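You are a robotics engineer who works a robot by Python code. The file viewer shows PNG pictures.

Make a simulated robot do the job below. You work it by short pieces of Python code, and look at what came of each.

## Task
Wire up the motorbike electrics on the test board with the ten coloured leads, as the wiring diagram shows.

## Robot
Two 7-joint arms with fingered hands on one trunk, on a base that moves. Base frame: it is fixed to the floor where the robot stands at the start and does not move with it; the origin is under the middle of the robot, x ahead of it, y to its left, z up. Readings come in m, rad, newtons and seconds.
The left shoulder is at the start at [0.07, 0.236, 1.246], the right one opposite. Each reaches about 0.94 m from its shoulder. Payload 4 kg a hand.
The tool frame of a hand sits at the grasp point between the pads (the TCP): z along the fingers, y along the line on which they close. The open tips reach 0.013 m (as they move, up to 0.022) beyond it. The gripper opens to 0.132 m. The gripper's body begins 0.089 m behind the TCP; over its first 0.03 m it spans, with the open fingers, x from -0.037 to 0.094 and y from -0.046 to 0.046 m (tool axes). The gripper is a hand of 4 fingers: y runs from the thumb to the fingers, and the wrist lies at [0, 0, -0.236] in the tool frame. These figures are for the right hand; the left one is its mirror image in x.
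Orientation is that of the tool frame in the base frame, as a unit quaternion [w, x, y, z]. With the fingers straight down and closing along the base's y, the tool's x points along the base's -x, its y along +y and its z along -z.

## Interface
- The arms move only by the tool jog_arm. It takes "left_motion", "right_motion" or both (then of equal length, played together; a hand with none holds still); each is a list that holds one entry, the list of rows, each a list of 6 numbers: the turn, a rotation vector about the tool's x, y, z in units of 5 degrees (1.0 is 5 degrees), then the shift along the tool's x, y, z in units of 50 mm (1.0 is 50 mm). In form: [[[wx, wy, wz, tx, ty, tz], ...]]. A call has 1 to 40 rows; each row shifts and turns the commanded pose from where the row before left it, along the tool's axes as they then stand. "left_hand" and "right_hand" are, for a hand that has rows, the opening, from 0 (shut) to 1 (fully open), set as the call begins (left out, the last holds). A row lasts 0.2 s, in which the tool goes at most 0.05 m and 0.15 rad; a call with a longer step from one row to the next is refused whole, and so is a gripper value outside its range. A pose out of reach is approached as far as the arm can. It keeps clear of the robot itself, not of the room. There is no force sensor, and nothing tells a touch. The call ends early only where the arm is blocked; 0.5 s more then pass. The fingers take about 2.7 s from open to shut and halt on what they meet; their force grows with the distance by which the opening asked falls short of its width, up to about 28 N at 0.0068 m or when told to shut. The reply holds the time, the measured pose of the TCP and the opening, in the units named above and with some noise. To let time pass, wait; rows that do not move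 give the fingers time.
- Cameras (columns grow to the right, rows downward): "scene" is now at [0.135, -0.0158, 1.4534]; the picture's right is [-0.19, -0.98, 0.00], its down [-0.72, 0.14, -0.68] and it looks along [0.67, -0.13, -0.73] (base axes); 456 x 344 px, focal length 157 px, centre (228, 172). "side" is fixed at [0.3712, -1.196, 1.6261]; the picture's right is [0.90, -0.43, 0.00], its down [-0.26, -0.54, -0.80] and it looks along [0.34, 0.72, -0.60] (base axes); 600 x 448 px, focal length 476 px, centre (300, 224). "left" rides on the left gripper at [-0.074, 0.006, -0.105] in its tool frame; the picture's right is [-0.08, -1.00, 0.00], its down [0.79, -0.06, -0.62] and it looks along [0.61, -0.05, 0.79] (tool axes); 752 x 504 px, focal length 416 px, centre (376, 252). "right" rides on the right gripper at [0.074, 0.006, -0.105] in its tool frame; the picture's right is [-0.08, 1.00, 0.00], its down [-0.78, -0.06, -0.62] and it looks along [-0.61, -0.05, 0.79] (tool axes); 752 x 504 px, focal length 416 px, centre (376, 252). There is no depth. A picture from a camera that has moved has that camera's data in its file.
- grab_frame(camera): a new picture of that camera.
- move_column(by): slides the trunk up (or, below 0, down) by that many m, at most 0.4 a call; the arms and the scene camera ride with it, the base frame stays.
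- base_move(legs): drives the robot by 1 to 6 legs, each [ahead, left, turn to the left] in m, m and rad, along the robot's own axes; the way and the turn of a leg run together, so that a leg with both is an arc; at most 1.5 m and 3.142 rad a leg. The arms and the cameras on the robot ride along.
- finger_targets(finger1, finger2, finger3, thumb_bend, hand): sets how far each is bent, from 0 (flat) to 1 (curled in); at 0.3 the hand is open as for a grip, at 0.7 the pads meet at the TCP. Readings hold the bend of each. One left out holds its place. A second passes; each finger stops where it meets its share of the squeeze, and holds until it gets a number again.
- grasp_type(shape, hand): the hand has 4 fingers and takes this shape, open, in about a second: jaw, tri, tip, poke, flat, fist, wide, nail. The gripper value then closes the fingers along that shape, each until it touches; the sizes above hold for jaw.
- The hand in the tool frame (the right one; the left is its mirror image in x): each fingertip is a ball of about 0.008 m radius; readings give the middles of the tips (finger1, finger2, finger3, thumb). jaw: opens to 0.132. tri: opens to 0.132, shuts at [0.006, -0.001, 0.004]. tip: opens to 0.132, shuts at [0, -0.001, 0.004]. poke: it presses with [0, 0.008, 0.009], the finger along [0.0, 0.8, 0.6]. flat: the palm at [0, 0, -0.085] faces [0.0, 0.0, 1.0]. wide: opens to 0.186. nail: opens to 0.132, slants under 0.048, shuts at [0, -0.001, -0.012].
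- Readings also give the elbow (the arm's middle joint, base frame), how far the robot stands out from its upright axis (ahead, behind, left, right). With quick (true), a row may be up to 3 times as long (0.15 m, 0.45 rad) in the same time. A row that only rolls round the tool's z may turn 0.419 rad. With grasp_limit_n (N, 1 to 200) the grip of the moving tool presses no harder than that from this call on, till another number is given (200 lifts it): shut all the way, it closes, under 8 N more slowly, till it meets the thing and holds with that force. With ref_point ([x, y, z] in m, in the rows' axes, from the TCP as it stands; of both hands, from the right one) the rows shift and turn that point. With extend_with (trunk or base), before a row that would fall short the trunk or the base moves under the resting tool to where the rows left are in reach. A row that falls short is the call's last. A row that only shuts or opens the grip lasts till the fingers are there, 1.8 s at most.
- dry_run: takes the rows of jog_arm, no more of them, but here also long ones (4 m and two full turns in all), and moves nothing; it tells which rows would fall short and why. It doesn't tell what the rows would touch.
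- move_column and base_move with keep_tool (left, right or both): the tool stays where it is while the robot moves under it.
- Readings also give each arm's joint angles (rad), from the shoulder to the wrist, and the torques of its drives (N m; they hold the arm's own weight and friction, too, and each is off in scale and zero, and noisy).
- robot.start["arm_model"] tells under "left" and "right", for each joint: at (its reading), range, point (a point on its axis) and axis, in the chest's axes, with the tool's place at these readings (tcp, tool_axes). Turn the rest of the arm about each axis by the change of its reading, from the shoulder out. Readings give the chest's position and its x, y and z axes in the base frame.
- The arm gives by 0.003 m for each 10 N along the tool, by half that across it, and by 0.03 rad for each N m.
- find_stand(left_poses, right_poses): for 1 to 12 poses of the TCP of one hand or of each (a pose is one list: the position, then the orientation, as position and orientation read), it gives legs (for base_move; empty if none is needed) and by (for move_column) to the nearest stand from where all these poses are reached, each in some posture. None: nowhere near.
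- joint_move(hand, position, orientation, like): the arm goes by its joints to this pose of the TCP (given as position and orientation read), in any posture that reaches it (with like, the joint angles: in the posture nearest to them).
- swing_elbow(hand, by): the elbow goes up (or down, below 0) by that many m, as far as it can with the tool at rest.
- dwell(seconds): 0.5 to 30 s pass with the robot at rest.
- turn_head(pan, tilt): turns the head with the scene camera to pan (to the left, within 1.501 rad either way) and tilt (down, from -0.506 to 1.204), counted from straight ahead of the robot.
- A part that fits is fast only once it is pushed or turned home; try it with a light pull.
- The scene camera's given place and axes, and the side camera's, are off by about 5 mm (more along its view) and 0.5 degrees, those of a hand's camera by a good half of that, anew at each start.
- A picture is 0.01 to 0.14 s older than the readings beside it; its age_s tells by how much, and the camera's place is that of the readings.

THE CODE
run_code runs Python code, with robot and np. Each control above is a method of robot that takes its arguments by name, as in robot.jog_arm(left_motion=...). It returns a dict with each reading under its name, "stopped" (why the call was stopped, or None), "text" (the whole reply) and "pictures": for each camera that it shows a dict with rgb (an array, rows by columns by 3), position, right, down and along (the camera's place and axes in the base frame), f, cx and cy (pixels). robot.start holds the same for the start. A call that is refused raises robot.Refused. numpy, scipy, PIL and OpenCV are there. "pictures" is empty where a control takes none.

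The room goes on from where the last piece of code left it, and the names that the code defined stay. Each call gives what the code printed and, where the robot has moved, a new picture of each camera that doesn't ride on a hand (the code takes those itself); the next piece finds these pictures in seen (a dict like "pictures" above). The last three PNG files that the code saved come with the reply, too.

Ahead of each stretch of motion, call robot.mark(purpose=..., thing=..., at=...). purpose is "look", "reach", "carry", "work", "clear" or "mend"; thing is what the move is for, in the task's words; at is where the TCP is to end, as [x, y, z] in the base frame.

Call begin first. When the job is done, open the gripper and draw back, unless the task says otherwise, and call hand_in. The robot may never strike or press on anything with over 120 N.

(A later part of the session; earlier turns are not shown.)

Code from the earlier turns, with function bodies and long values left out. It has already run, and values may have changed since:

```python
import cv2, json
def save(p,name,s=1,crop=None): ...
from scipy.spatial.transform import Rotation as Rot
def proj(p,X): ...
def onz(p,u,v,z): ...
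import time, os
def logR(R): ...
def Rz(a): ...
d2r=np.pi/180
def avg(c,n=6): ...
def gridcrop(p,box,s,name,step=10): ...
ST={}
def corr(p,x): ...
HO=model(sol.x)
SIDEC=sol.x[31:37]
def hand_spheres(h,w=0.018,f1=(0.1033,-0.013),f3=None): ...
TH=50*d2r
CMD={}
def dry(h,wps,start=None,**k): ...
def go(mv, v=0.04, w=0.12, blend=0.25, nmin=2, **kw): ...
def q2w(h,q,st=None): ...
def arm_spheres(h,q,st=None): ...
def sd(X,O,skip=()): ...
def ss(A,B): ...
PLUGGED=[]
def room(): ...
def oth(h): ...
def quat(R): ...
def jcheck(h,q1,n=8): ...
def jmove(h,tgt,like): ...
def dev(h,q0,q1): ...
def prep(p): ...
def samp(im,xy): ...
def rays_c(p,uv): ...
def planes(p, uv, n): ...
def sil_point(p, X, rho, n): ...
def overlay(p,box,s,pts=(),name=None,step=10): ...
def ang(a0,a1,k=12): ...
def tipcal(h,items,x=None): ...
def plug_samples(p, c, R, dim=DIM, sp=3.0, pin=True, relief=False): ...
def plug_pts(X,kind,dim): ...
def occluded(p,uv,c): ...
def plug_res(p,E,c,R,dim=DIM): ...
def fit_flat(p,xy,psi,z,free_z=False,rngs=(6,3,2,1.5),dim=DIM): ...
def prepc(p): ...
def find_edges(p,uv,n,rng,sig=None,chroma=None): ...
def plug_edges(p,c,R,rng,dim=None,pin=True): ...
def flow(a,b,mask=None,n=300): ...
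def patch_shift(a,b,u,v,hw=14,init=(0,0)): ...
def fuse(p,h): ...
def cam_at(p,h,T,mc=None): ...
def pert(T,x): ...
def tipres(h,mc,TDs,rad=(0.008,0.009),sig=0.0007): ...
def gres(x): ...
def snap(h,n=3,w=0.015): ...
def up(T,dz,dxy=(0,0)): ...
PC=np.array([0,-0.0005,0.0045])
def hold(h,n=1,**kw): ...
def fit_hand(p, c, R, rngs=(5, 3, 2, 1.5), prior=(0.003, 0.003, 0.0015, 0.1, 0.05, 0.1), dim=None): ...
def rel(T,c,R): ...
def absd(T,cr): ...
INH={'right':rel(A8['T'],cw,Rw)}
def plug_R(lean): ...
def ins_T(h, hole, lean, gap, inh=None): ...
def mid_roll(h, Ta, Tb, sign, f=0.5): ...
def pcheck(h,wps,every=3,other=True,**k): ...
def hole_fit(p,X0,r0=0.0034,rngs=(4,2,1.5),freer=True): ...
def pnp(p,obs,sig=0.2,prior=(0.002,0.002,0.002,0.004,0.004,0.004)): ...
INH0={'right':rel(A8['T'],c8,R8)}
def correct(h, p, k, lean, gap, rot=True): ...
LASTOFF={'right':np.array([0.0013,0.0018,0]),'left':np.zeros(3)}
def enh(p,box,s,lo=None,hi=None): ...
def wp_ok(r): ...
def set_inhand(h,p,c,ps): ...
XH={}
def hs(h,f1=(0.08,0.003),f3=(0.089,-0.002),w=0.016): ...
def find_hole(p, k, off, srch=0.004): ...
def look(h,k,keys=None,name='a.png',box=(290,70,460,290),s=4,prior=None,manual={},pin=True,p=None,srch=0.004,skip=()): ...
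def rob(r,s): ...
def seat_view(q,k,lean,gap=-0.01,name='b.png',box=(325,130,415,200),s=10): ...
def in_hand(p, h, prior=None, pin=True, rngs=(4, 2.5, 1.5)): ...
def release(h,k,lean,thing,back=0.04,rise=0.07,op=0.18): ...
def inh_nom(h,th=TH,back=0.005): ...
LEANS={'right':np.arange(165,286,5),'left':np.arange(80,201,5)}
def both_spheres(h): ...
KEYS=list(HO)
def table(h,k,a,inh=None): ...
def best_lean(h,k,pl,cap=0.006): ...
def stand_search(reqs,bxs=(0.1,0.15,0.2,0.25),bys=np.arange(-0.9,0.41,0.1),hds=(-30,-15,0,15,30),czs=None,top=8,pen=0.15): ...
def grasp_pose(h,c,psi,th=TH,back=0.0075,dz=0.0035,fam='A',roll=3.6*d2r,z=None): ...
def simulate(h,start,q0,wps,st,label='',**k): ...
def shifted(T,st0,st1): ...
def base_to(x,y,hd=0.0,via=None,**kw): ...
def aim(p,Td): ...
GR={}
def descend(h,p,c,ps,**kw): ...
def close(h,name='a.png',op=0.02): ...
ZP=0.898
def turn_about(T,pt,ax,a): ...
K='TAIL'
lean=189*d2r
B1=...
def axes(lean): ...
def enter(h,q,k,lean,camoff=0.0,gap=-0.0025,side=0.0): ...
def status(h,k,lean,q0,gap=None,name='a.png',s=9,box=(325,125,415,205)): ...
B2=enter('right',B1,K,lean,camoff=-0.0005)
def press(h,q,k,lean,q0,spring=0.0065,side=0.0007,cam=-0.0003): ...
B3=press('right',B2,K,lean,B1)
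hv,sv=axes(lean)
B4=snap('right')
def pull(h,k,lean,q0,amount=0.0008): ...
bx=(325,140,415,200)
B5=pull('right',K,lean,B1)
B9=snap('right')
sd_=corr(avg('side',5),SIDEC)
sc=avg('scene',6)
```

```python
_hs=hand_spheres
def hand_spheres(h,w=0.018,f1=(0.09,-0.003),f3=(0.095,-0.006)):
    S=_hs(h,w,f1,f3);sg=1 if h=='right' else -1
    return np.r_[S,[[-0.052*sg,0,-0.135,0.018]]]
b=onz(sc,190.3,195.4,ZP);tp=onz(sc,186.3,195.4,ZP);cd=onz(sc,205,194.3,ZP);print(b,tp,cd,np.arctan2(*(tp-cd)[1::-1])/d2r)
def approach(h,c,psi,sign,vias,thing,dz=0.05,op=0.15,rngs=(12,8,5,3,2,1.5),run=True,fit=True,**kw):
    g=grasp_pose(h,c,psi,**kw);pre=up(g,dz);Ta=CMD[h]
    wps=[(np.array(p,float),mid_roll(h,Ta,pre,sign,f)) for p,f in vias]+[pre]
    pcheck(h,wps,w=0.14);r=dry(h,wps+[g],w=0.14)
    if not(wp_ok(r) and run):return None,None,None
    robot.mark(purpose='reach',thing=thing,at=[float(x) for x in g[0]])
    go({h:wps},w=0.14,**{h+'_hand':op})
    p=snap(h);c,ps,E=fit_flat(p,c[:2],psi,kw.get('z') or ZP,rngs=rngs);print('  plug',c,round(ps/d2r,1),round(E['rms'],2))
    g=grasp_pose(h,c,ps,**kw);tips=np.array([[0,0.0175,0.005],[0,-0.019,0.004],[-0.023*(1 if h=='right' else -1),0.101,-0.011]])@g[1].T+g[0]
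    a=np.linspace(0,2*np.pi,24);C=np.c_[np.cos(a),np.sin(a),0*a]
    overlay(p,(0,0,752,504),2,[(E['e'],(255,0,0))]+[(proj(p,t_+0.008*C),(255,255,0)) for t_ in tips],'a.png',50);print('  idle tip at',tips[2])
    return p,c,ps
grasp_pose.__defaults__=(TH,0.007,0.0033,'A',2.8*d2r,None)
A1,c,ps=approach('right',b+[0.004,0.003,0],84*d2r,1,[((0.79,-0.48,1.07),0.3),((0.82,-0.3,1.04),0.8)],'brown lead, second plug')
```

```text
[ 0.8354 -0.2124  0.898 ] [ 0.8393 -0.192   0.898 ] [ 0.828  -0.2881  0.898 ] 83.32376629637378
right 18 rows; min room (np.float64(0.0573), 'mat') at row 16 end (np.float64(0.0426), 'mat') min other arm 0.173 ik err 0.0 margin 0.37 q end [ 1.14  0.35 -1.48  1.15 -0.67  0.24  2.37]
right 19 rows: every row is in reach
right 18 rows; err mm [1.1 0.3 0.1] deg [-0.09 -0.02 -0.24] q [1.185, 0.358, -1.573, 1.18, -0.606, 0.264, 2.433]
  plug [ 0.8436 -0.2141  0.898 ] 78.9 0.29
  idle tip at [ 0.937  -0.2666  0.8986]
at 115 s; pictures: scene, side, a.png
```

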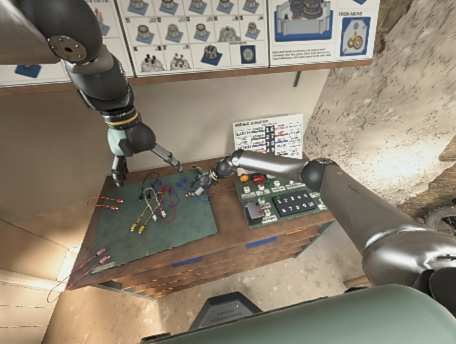

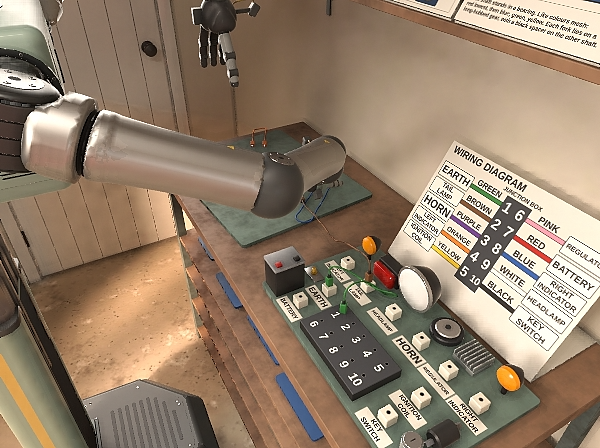

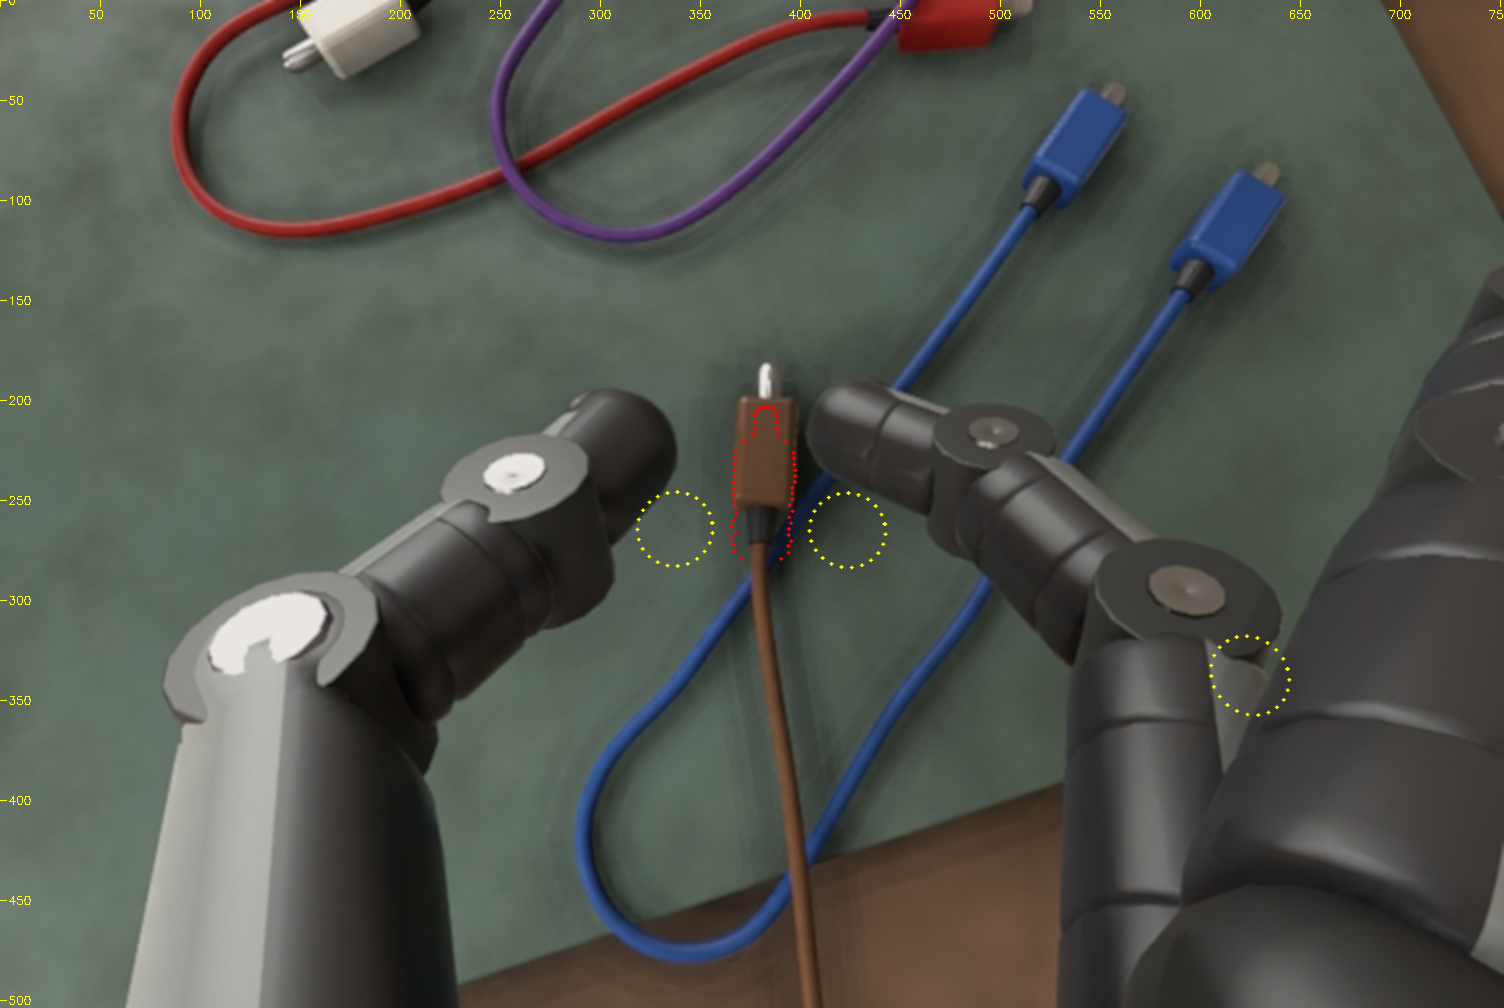

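```python
def coarse(p,c,psi,z,col,dxy=0.02,dpsi=15):
    im=cv2.GaussianBlur(p['rgb'].astype(np.float32),(0,0),1.0)
    g=np.arange(-dxy,dxy+1e-9,0.001);best=(-1e9,)
    inn=np.array([[a,b,0.006] for a in np.linspace(-0.0095,0.0095,6) for b in(-0.004,0,0.004)])
    out=np.array([[a,b,0.0] for a in np.linspace(-0.009,0.009,5) for b in(-0.0095,0.0095)]+[[a,b,0.003] for a in(-0.0155,0.015) for b in(-0.005,0.005)]*2+[[-0.016,0,0.003],[-0.018,0,0.003]]*2)
    if col is not None:col=np.array(col,float)
    G=np.stack(np.meshgrid(g,g,indexing='ij'),-1).reshape(-1,2)+c[:2];G=np.c_[G,np.full(len(G),z)]
    for a in psi+np.arange(-dpsi,dpsi+1,3)*d2r:
        vi=samp(im,proj(p,G[:,None]+inn@Rz(a).T));vo=samp(im,proj(p,G[:,None]+out@Rz(a).T));m=np.median(vi,1)
        sc=np.minimum(np.linalg.norm(vo-m[:,None],axis=2),45).mean(1)-1.5*np.minimum(np.linalg.norm(vi-m[:,None],axis=2),45).mean(1)
        if col is not None:sc-=60*np.linalg.norm(m/np.linalg.norm(m,axis=1)[:,None]-col/np.linalg.norm(col),axis=1)
        i=sc.argmax()
        if sc[i]>best[0]:best=(sc[i],G[i],a,m[i])
    return best
COL=dict(brown=(105,68,42),red=(150,25,20),blue=(45,72,135),purple=(90,50,125),white=(190,185,175),yellow=(160,125,30),black=None,orange=(190,100,35),pink=(190,105,120))
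s_,c,ps,m=coarse(A1,c,ps,ZP,COL['brown']);print(s_,c,ps/d2r,m)
c,ps,E=fit_flat(A1,c[:2],ps,ZP,rngs=(3,2,1.5));print(c,ps/d2r,E['rms'])
def descend(h,p,c,ps,fwd=0.0,**kw):
    g=grasp_pose(h,c,ps,**kw);T=aim(p,g);d=np.array([np.cos(ps),np.sin(ps)])
    if fwd:go({h:[up(T,0.014,fwd*d),up(T,0.0012,fwd*d),T]},v=0.012,blend=0.15)
    else:go({h:[up(T,0.014),T]},v=0.016)
    q=snap(h);print('  at',np.round((q['T'][0]-g[0])*1000,1),'tau',ST[h+'_joint torques'])
    E=set_inhand(h,q,c,ps);XH.pop(h,None);c0,R0_=INH0[h];d=R0_.T@(PC-c0)*1000
    print('  pinch in plug frame mm',np.round(d,1),'yaw %.1f'%(np.arcsin((q['T'][1]@R0_)[:2,0]@q['T'][1][:2,1])/d2r));GR[h]=(q,E)
    overlay(q,(250,110,500,330),4,[(E['e'],(255,0,0)),(E['uv'],(0,255,255))],'b.png');return q,d
if E['rms']<0.7:A7,d=descend('right',A1,c,ps,fwd=0.015)
```

```text
27.807203 [ 0.8456 -0.2051  0.898 ] 78.93182558247621 [92.309  65.3579 47.1829]
[ 0.8456 -0.2041  0.898 ] 77.98669589812201 0.36344664455064285
right 8 rows; err mm [-0.3  1.1 -0.5] deg [0.07 0.1  0.14] q [1.089, 0.318, -1.587, 1.107, -0.494, 0.204, 2.435]
  at [-1.7  0.7 -0.5] tau [19.63, -0.33, 6.68, 1.33, 0.49, 0.01, -0.15]
  open fit [-0.5512 12.1972  0.898 ] 186.5 nan size z 0.898
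  pinch in plug frame mm [   10.2 12485.4     2.8] yaw -71.6
at 117 s; pictures: scene, side, b.png
```

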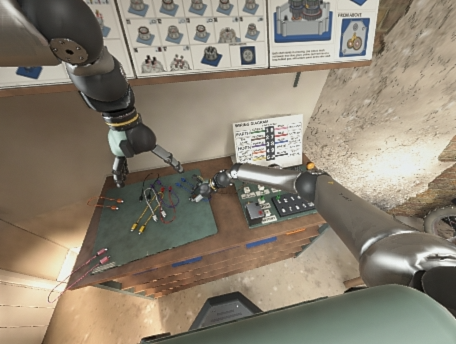

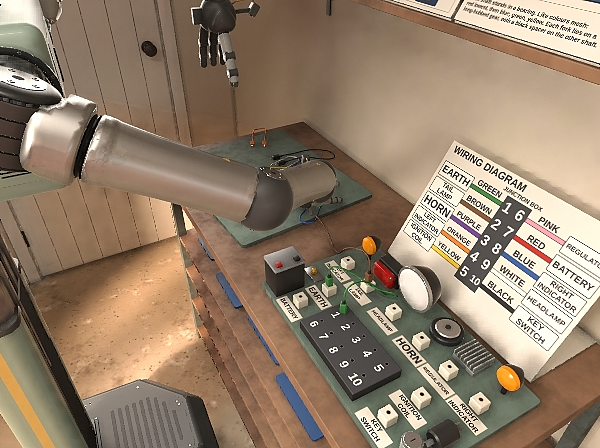

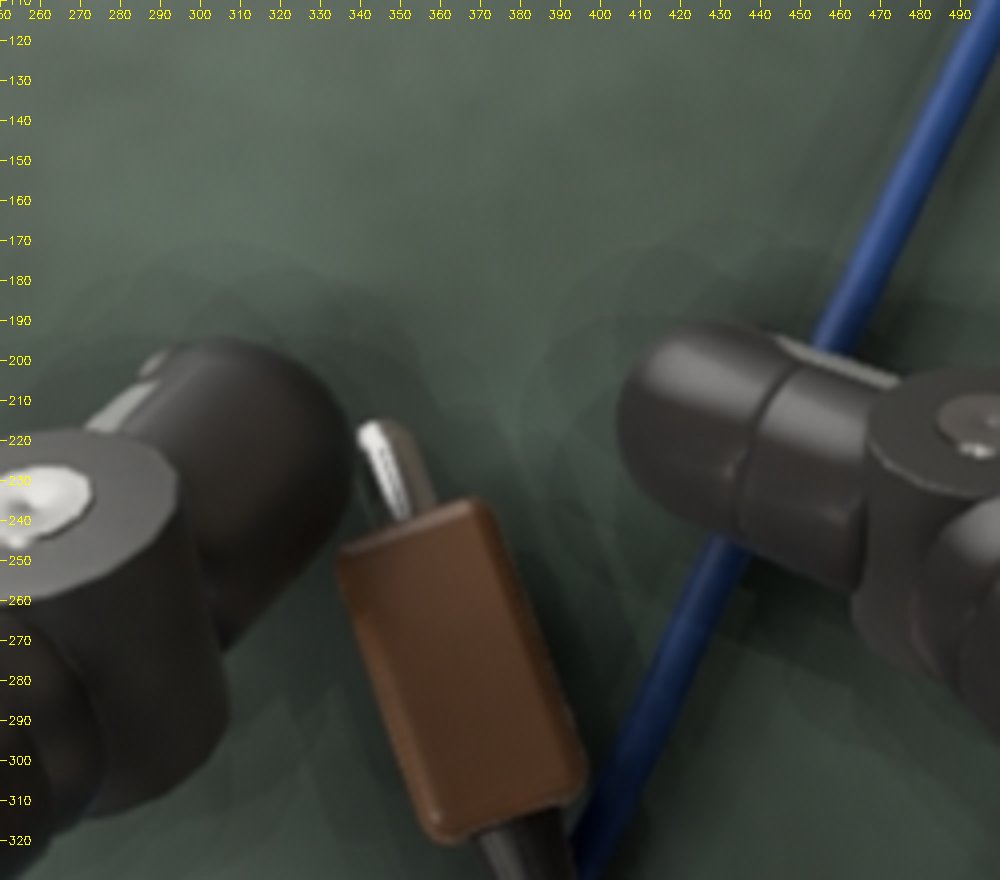

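```python
c,ps,E=fit_flat(A7,onz(A7,366,278,ZP)[:2],93*d2r,ZP,rngs=(5,3,2,1.5));print(c,ps/d2r,E['rms'])
overlay(A7,(0,0,752,504),1.5,[(E['e'],(255,0,0))],'a.png',50)
sd_=corr(avg('side',5),SIDEC);gridcrop(sd_,(280,170,400,300),8,'b.png')
```

```text
[ 0.8358 -0.2265  0.898 ] 94.45842748012122 0.4807905980818045
at 117 s; pictures: a.png, b.png
```

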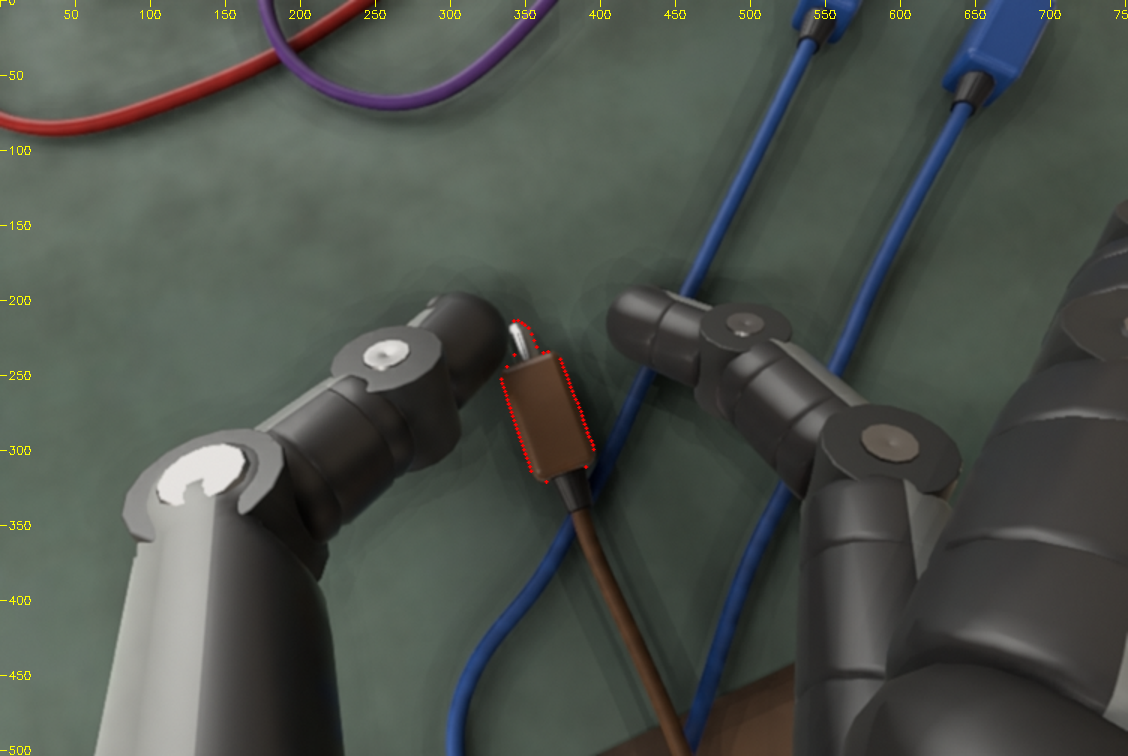

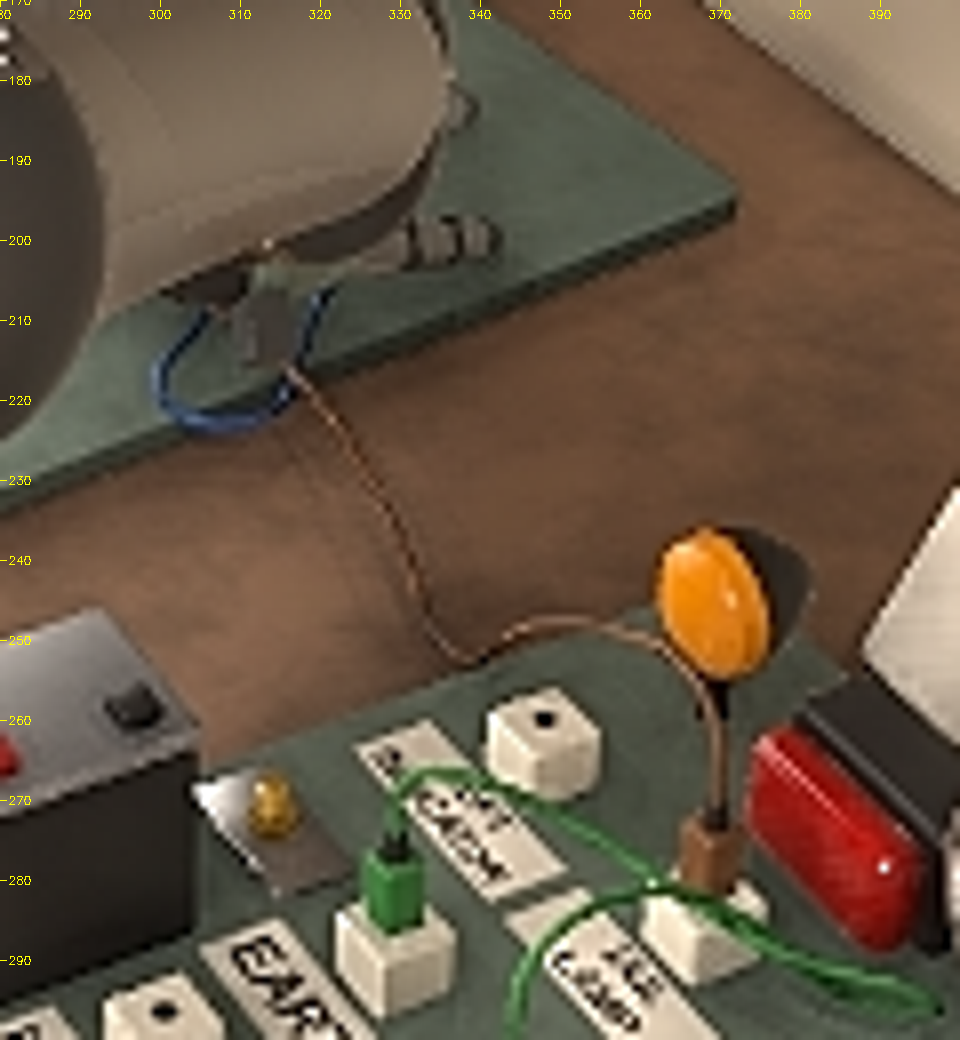

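```python
def settle(h,p,c,ps,lift=0.0005,**kw):
    g=grasp_pose(h,c,ps,**kw);T=aim(p,g);Ta=CMD[h]
    Rm=Ta[1]@Rot.from_rotvec(0.75*logR(Ta[1].T@T[1])).as_matrix();d=np.array([np.cos(ps),np.sin(ps),0])
    al=(Ta[0]-T[0])@d
    go({h:[(T[0]+0.6*al*d+[0,0,lift],Rm),T]},v=0.008,w=0.07)
    return measure_open(h,c,ps,g)
def measure_open(h,c,ps,g=None,col=None):
    q=snap(h)
    if g is not None:print('  at',np.round((q['T'][0]-g[0])*1000,1),'tau',ST[h+'_joint torques'])
    s_,c,ps,m=coarse(q,np.r_[c[:2],ZP],ps,ZP,col,dxy=0.012,dpsi=12)
    E=set_inhand(h,q,c,ps);XH.pop(h,None);c0,R0_=INH0[h];d=R0_.T@(PC-c0)*1000
    print('  pinch in plug frame mm',np.round(d,1),'yaw %.1f'%(np.arcsin((q['T'][1]@R0_)[:2,0]@q['T'][1][:2,1])/d2r));GR[h]=(q,E)
    overlay(q,(250,110,500,330),4,[(E['e'],(255,0,0)),(E['uv'],(0,255,255))],'b.png');return q,d
def descend(h,p,c,ps,fwd=0.0,col=None,**kw):
    g=grasp_pose(h,c,ps,**kw);T=aim(p,g);d=np.array([np.cos(ps),np.sin(ps)])
    if fwd:go({h:[up(T,0.014,fwd*d),up(T,0.0012,fwd*d),T]},v=0.012,blend=0.15)
    else:go({h:[up(T,0.014),T]},v=0.016)
    return measure_open(h,c,ps,g,col)
A7,d=settle('right',A7,c,ps,back=0.006)
```

```text
right 7 rows; err mm [1.9 1.1 0.4] deg [-0.04 -0.19  0.01] q [1.189, 0.225, -1.717, 0.848, -0.611, 0.576, 2.224]
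  at [ 2.2 -0.1  0.9] tau [22.1, -1.09, 6.79, 0.97, 0.75, 0.3, -0.05]
  open fit [ 0.8367 -0.2293  0.898 ] 97.8 0.29 size z 0.8995
  pinch in plug frame mm [-3.3 -1.3  3.8] yaw -3.6
at 120 s; pictures: scene, side, b.png
```

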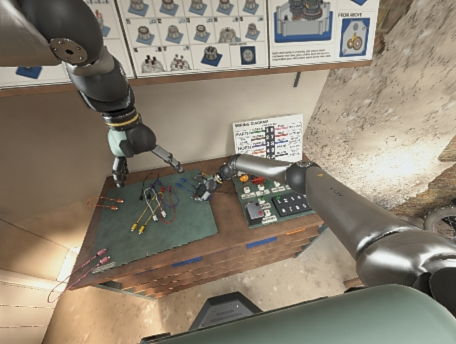

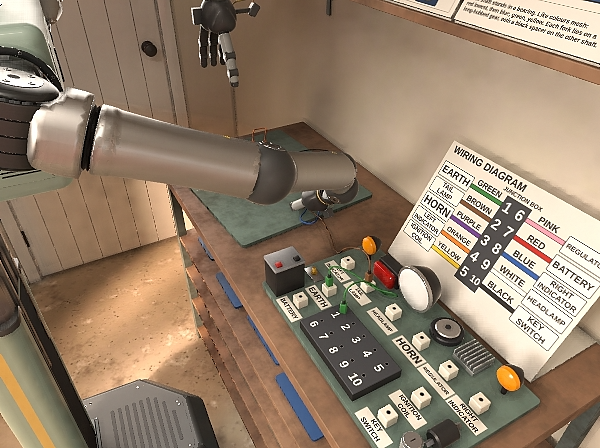

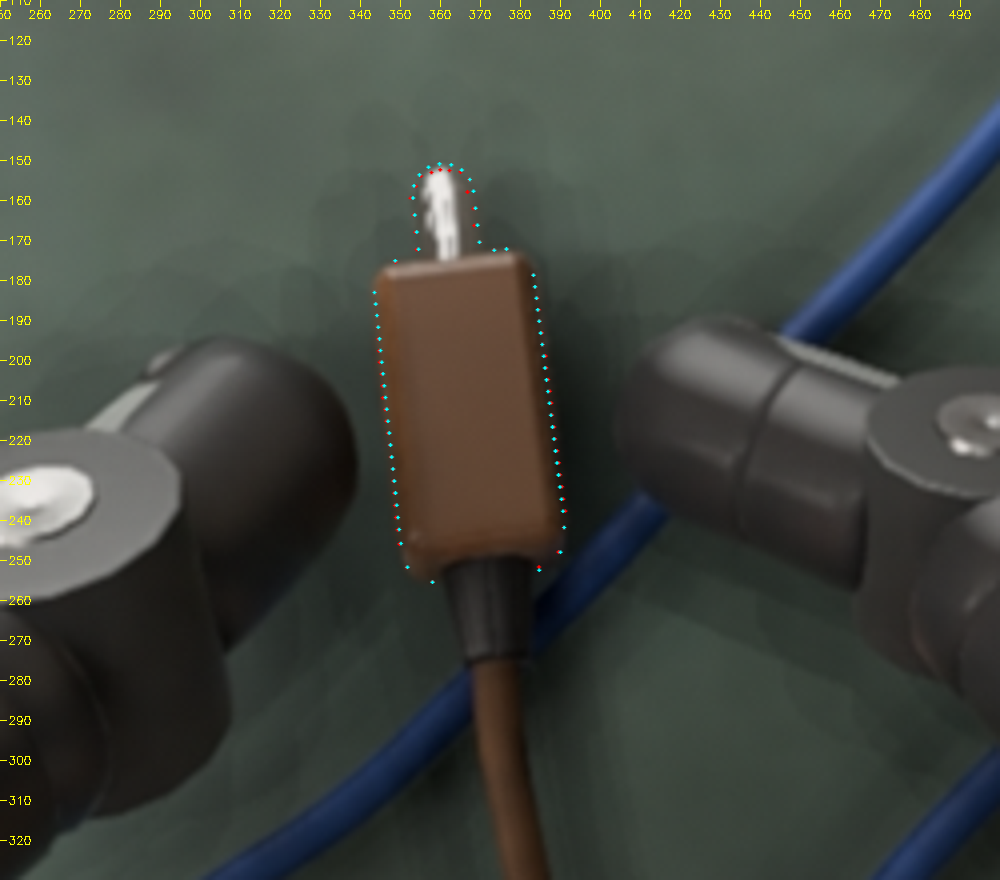

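```python
A8=close('right')
def lean_table(h,k,leans=None):
    for a in(leans if leans is not None else LEANS[h][::2]):
        b,m=table(h,k,a,INH[h]);j=min(PLUGGED,key=lambda j:m[KEYS.index(j)]);print('%d:%.0f/%.0f%s'%(a,b*1000,min(m[KEYS.index(j)],0.099)*1000,j),end='  ')
    print()
lean_table('right','J2',range(190,290,10))
```

```text
closed: open 0.0096 [-0.4 -1.3 -0.  -0.8  0.   0.3] rms 0.13 bias 0.08
190:5/-0J1  200:3/4J1  210:-3/7J1  220:-3/10J1  230:-3/14J1  240:-3/17J1  250:-3/20J1  260:-3/23J1  270:-3/25J1  280:-3/23J1
at 121 s; pictures: scene, side, a.png
```

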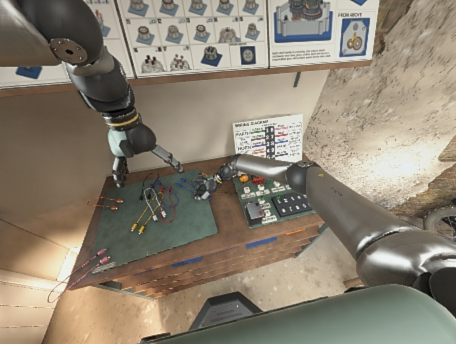

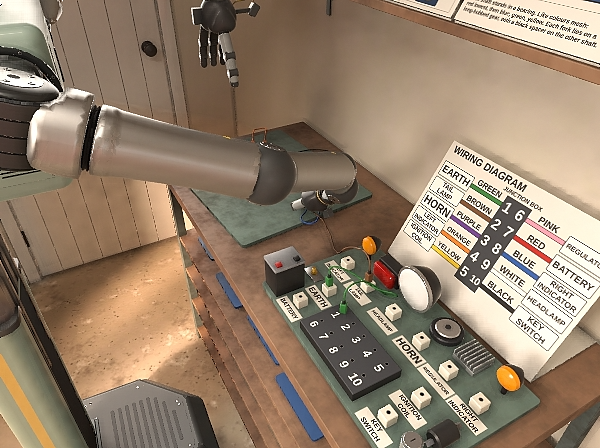

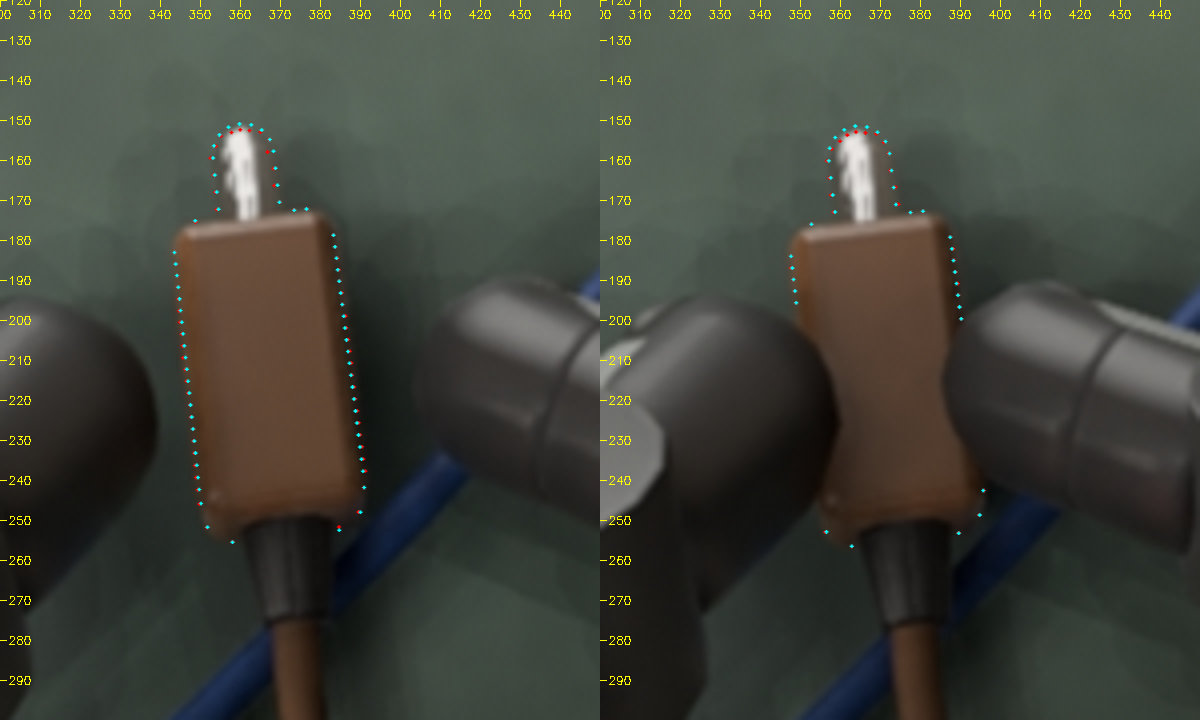

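```python
def carry(h,k,lean,sign,vias,thing,first=None,gap=0.012,over=0.06,run=True,keys=None,dxy=(0,0)):
    T=ins_T(h,HO[k],lean,gap);Ta=CMD[h]
    wps=([up(Ta,first)] if first else [])+[(np.array(p,float),mid_roll(h,Ta,T,sign,f)) for p,f in vias]+[(T[0]+[dxy[0],dxy[1],over],mid_roll(h,Ta,T,sign,0.98)),T]
    pcheck(h,wps,w=0.14);r=dry(h,wps+[up(T,-0.028)],w=0.14)
    if not(wp_ok(r) and run):return None
    robot.mark(purpose='carry',thing=thing,at=[float(x) for x in T[0]])
    go({h:wps},w=0.14);return look(h,k,keys)
LASTOFF['right']=np.zeros(3)
K='J2';lean=240*d2r
B1=carry('right',K,lean,-1,[((0.855,-0.36,1.04),0.2),((0.86,-0.52,1.09),0.55),((0.82,-0.65,1.085),0.85)],'brown lead, second plug to junction box hole 2',first=0.04,over=0.07)
```

```text
right 24 rows; min room (np.float64(0.0086), 'mat') at row 0 end (np.float64(0.0206), 'pJ1') min other arm 0.233 ik err 0.0 margin 0.49 q end [ 1.45  1.3  -1.99  1.55 -0.56  0.52 -0.68]
right 24 rows: every row is in reach
right 24 rows; err mm [-0.1  0.7 -0.4] deg [ 0.04  0.29 -0.34] q [1.604, 1.292, -2.178, 1.581, -0.492, 0.522, -0.628]
   HEAD [179.  194.7] [-2.1 -1.9  0. ] r 3.21 rms 0.13 n 28 sc 96 
   BATT [586.3 158.4] [ 0.2 -3.8  0. ] r 3.25 rms 0.20 n 28 sc 94 
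   J2 [357.9 115.5] [-1.1 -2.   0. ] r 2.85 rms 0.20 n 28 sc 59 
   J3 [276.3  64.4] [-1.2 -1.4  0. ] r 3.03 rms 0.15 n 28 sc 92 
   J6 [540.8  96.4] [-1.2 -2.4  0. ] r 3.98 rms 0.42 n 20 sc 48 rejected
   J7 [505.4  42.8] [-0.3 -2.   0. ] r 3.05 rms 0.21 n 28 sc 68 
  pnp [-0.2  1.5  0.   2.2  2.6  1.2] max res 0.04 hand moved by [0.2 0.2 1.2]
  plug [-0.5 -1.6 -0.  -0.1 -0.   0. ] 0.25 tip-hole [-0.3  0.9 13.1] toward cam -0.6 side -0.8 tilt [-0.7  0.2]
at 127 s; pictures: scene, side, a.png
```

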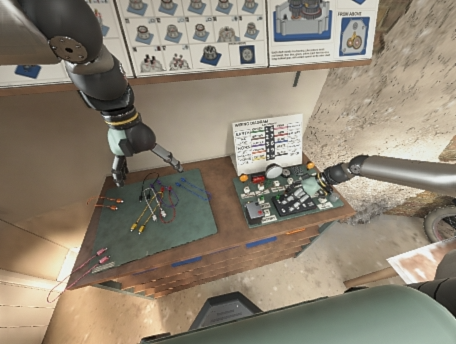

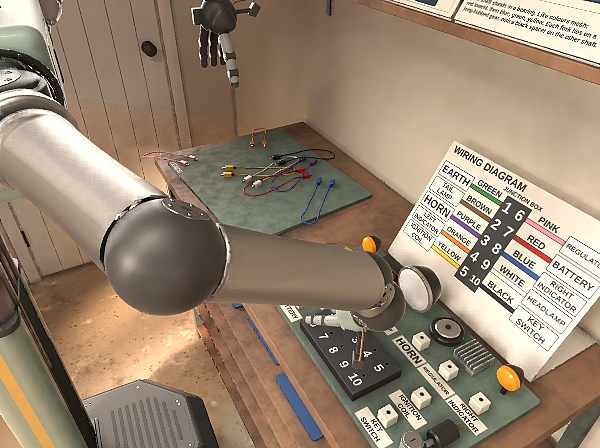

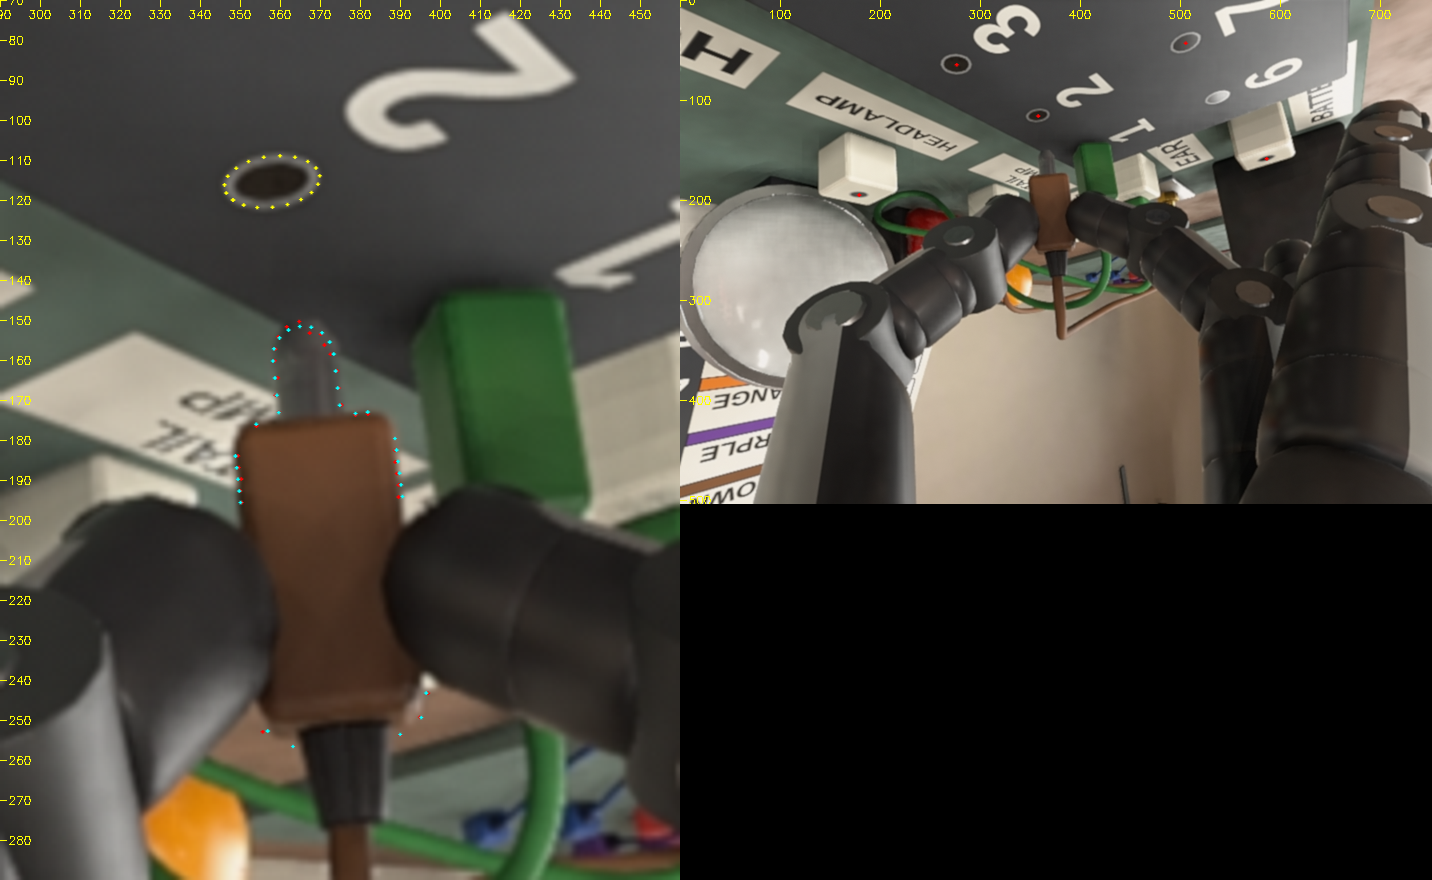

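```python
robot.mark(purpose='work',thing='brown lead, push plug into junction box hole 2',at=[float(x) for x in HO[K]+[0,0,0.02]])
import io,contextlib
_look=look
def look(*a,quiet=True,**k):
    buf=io.StringIO()
    with contextlib.redirect_stdout(buf):q=_look(*a,**k)
    L=buf.getvalue().split('\n')
    print('  holes',list(q['obs']),*[l for l in L if l.strip().startswith(('pnp','plug','drop'))],sep='\n' if k.get('pin',True) else ' ')
    return q
B2=enter('right',B1,K,lean,camoff=0.0008)
```

```text
right 4 rows; err mm [0.1 1.6 0.3] deg [ 0.21  0.07 -0.08] q [1.557, 1.271, -2.182, 1.552, -0.443, 0.532, -0.653]
  holes ['HEAD', 'BATT', 'J3', 'J4', 'J6', 'J7', 'J8']   pnp [ 0.5  0.4 -0.4  2.3  1.2  0.7] max res 0.32 hand moved by [-0.7 -0.   0.2]
  plug [-1.1  0.2 -0.  -0.4 -0.  -2.3] z -2.3 cam 0.6 side -0.3 tilt side -2.2 spring z -0.4 tau [12.83, 0.4, 7.49, -0.78, 0.75, 0.14, -0.03]
at 129 s; pictures: scene, side, a.png
```

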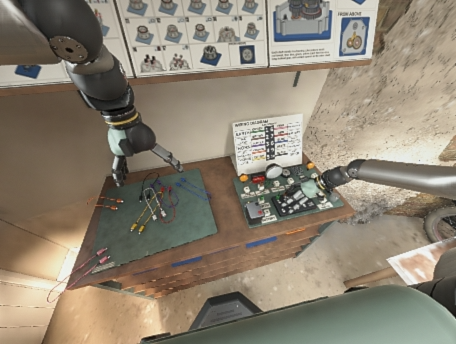

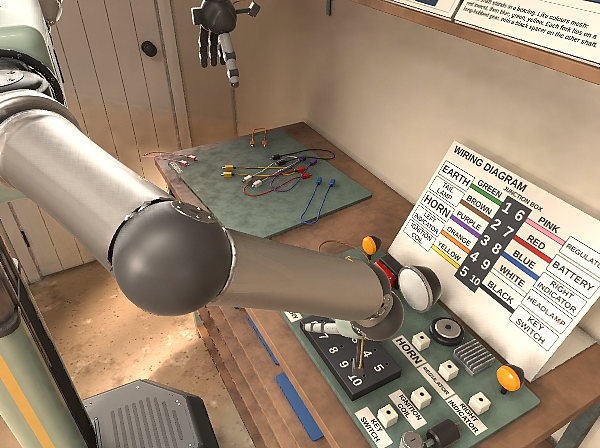

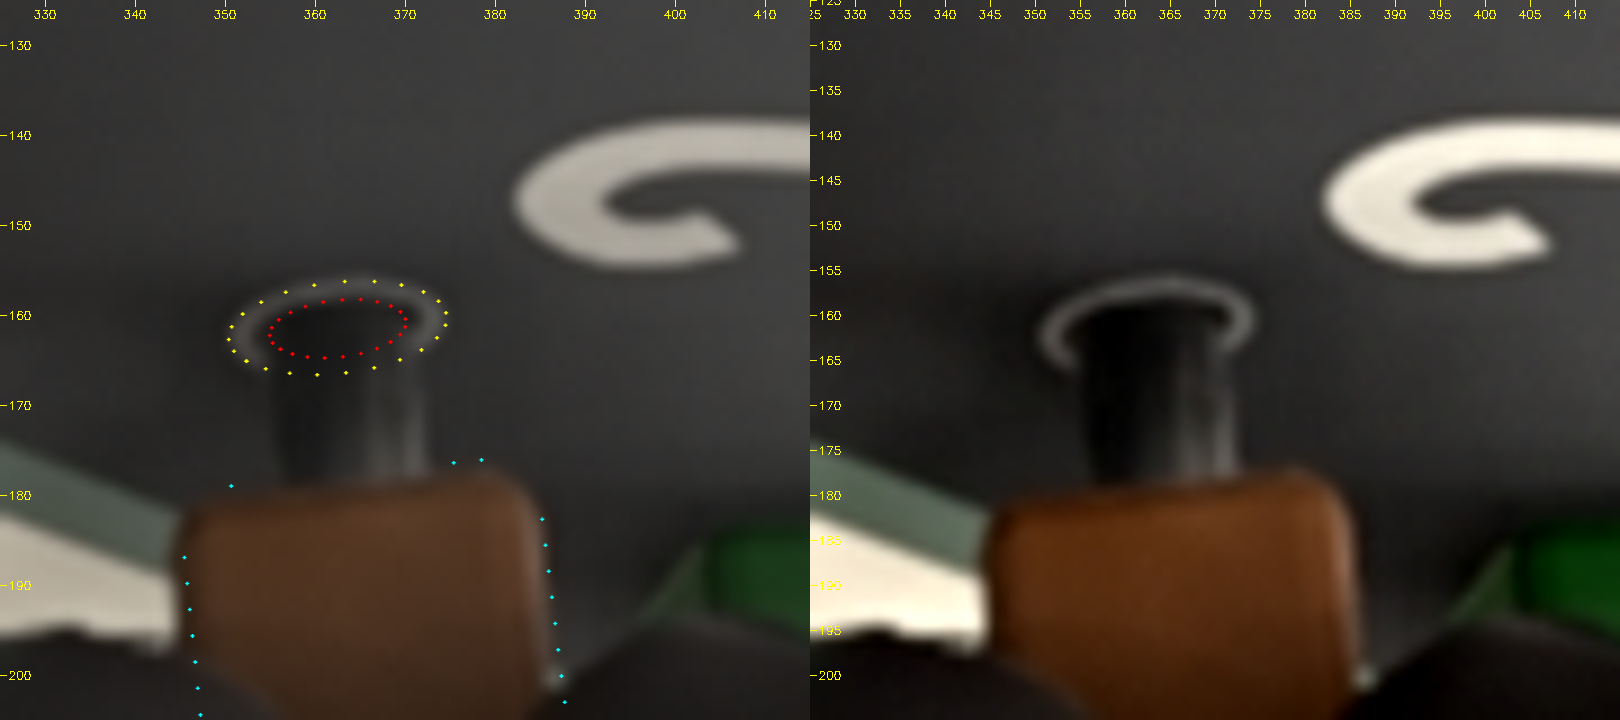

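```python
def finish(h,q,k,lean,q0,**kw):
    a=press(h,q,k,lean,q0,**kw);bx=(325,140,415,220);A=seat_view(a,k,lean,-0.010,None,bx,8)
    s0=(a['T'][0]-a['cmd'][0]-(q0['T'][0]-q0['cmd'][0]))[2]
    if a['dv'][2]>-9.2 or s0<0.004:
        print('NOT SURE IT IS HOME');return a
    b=pull(h,k,lean,q0);os.remove('b.png');save(np.hstack([A,seat_view(b,k,lean,-0.010,None,bx,8)]),'a.png');return b
B3=finish('right',B2,K,lean,B1,side=0.0,spring=0.007)
```

```text
right 7 rows; err mm [0.6 1.4 6.6] deg [ 0.53 -0.04 -0.  ] q [1.518, 1.246, -2.176, 1.513, -0.41, 0.552, -0.649]
  holes ['HEAD', 'BATT', 'J4', 'J6', 'J7', 'J8']   pnp [ 0.   0.5 -0.3  2.4  1.3  2. ] max res 0.2 hand moved by [-0.3 -0.2  0.3]
  plug [-0.  -0.2  0.   0.1 -0.  -4. ] z -12.8 cam -0.2 side -0.5 tilt side -4.1 spring z 6.0 tau [9.74, -0.4, 4.27, -1.4, -0.02, -1.35, -0.11]
right 4 rows; err mm [-0.1  1.1 -1. ] deg [ 0.39  0.18 -0.01] q [1.525, 1.255, -2.175, 1.525, -0.421, 0.545, -0.653]
  holes ['HEAD', 'BATT', 'J3', 'J4', 'J6', 'J7', 'J8']   pnp [-0.2  0.7 -0.1  0.9  2.   0.8] max res 0.3 hand moved by [ 0.  -0.1  0.6]
  plug [ 0.5 -0.2  0.   0.3 -0.  -3.5] z -12.7 cam 0.3 side -0.4 tilt side -3.6 spring z -1.3 tau [13.69, 1.75, 7.85, -1.54, 0.74, -0.35, -0.07]
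at 131 s; pictures: scene, side, a.png
```

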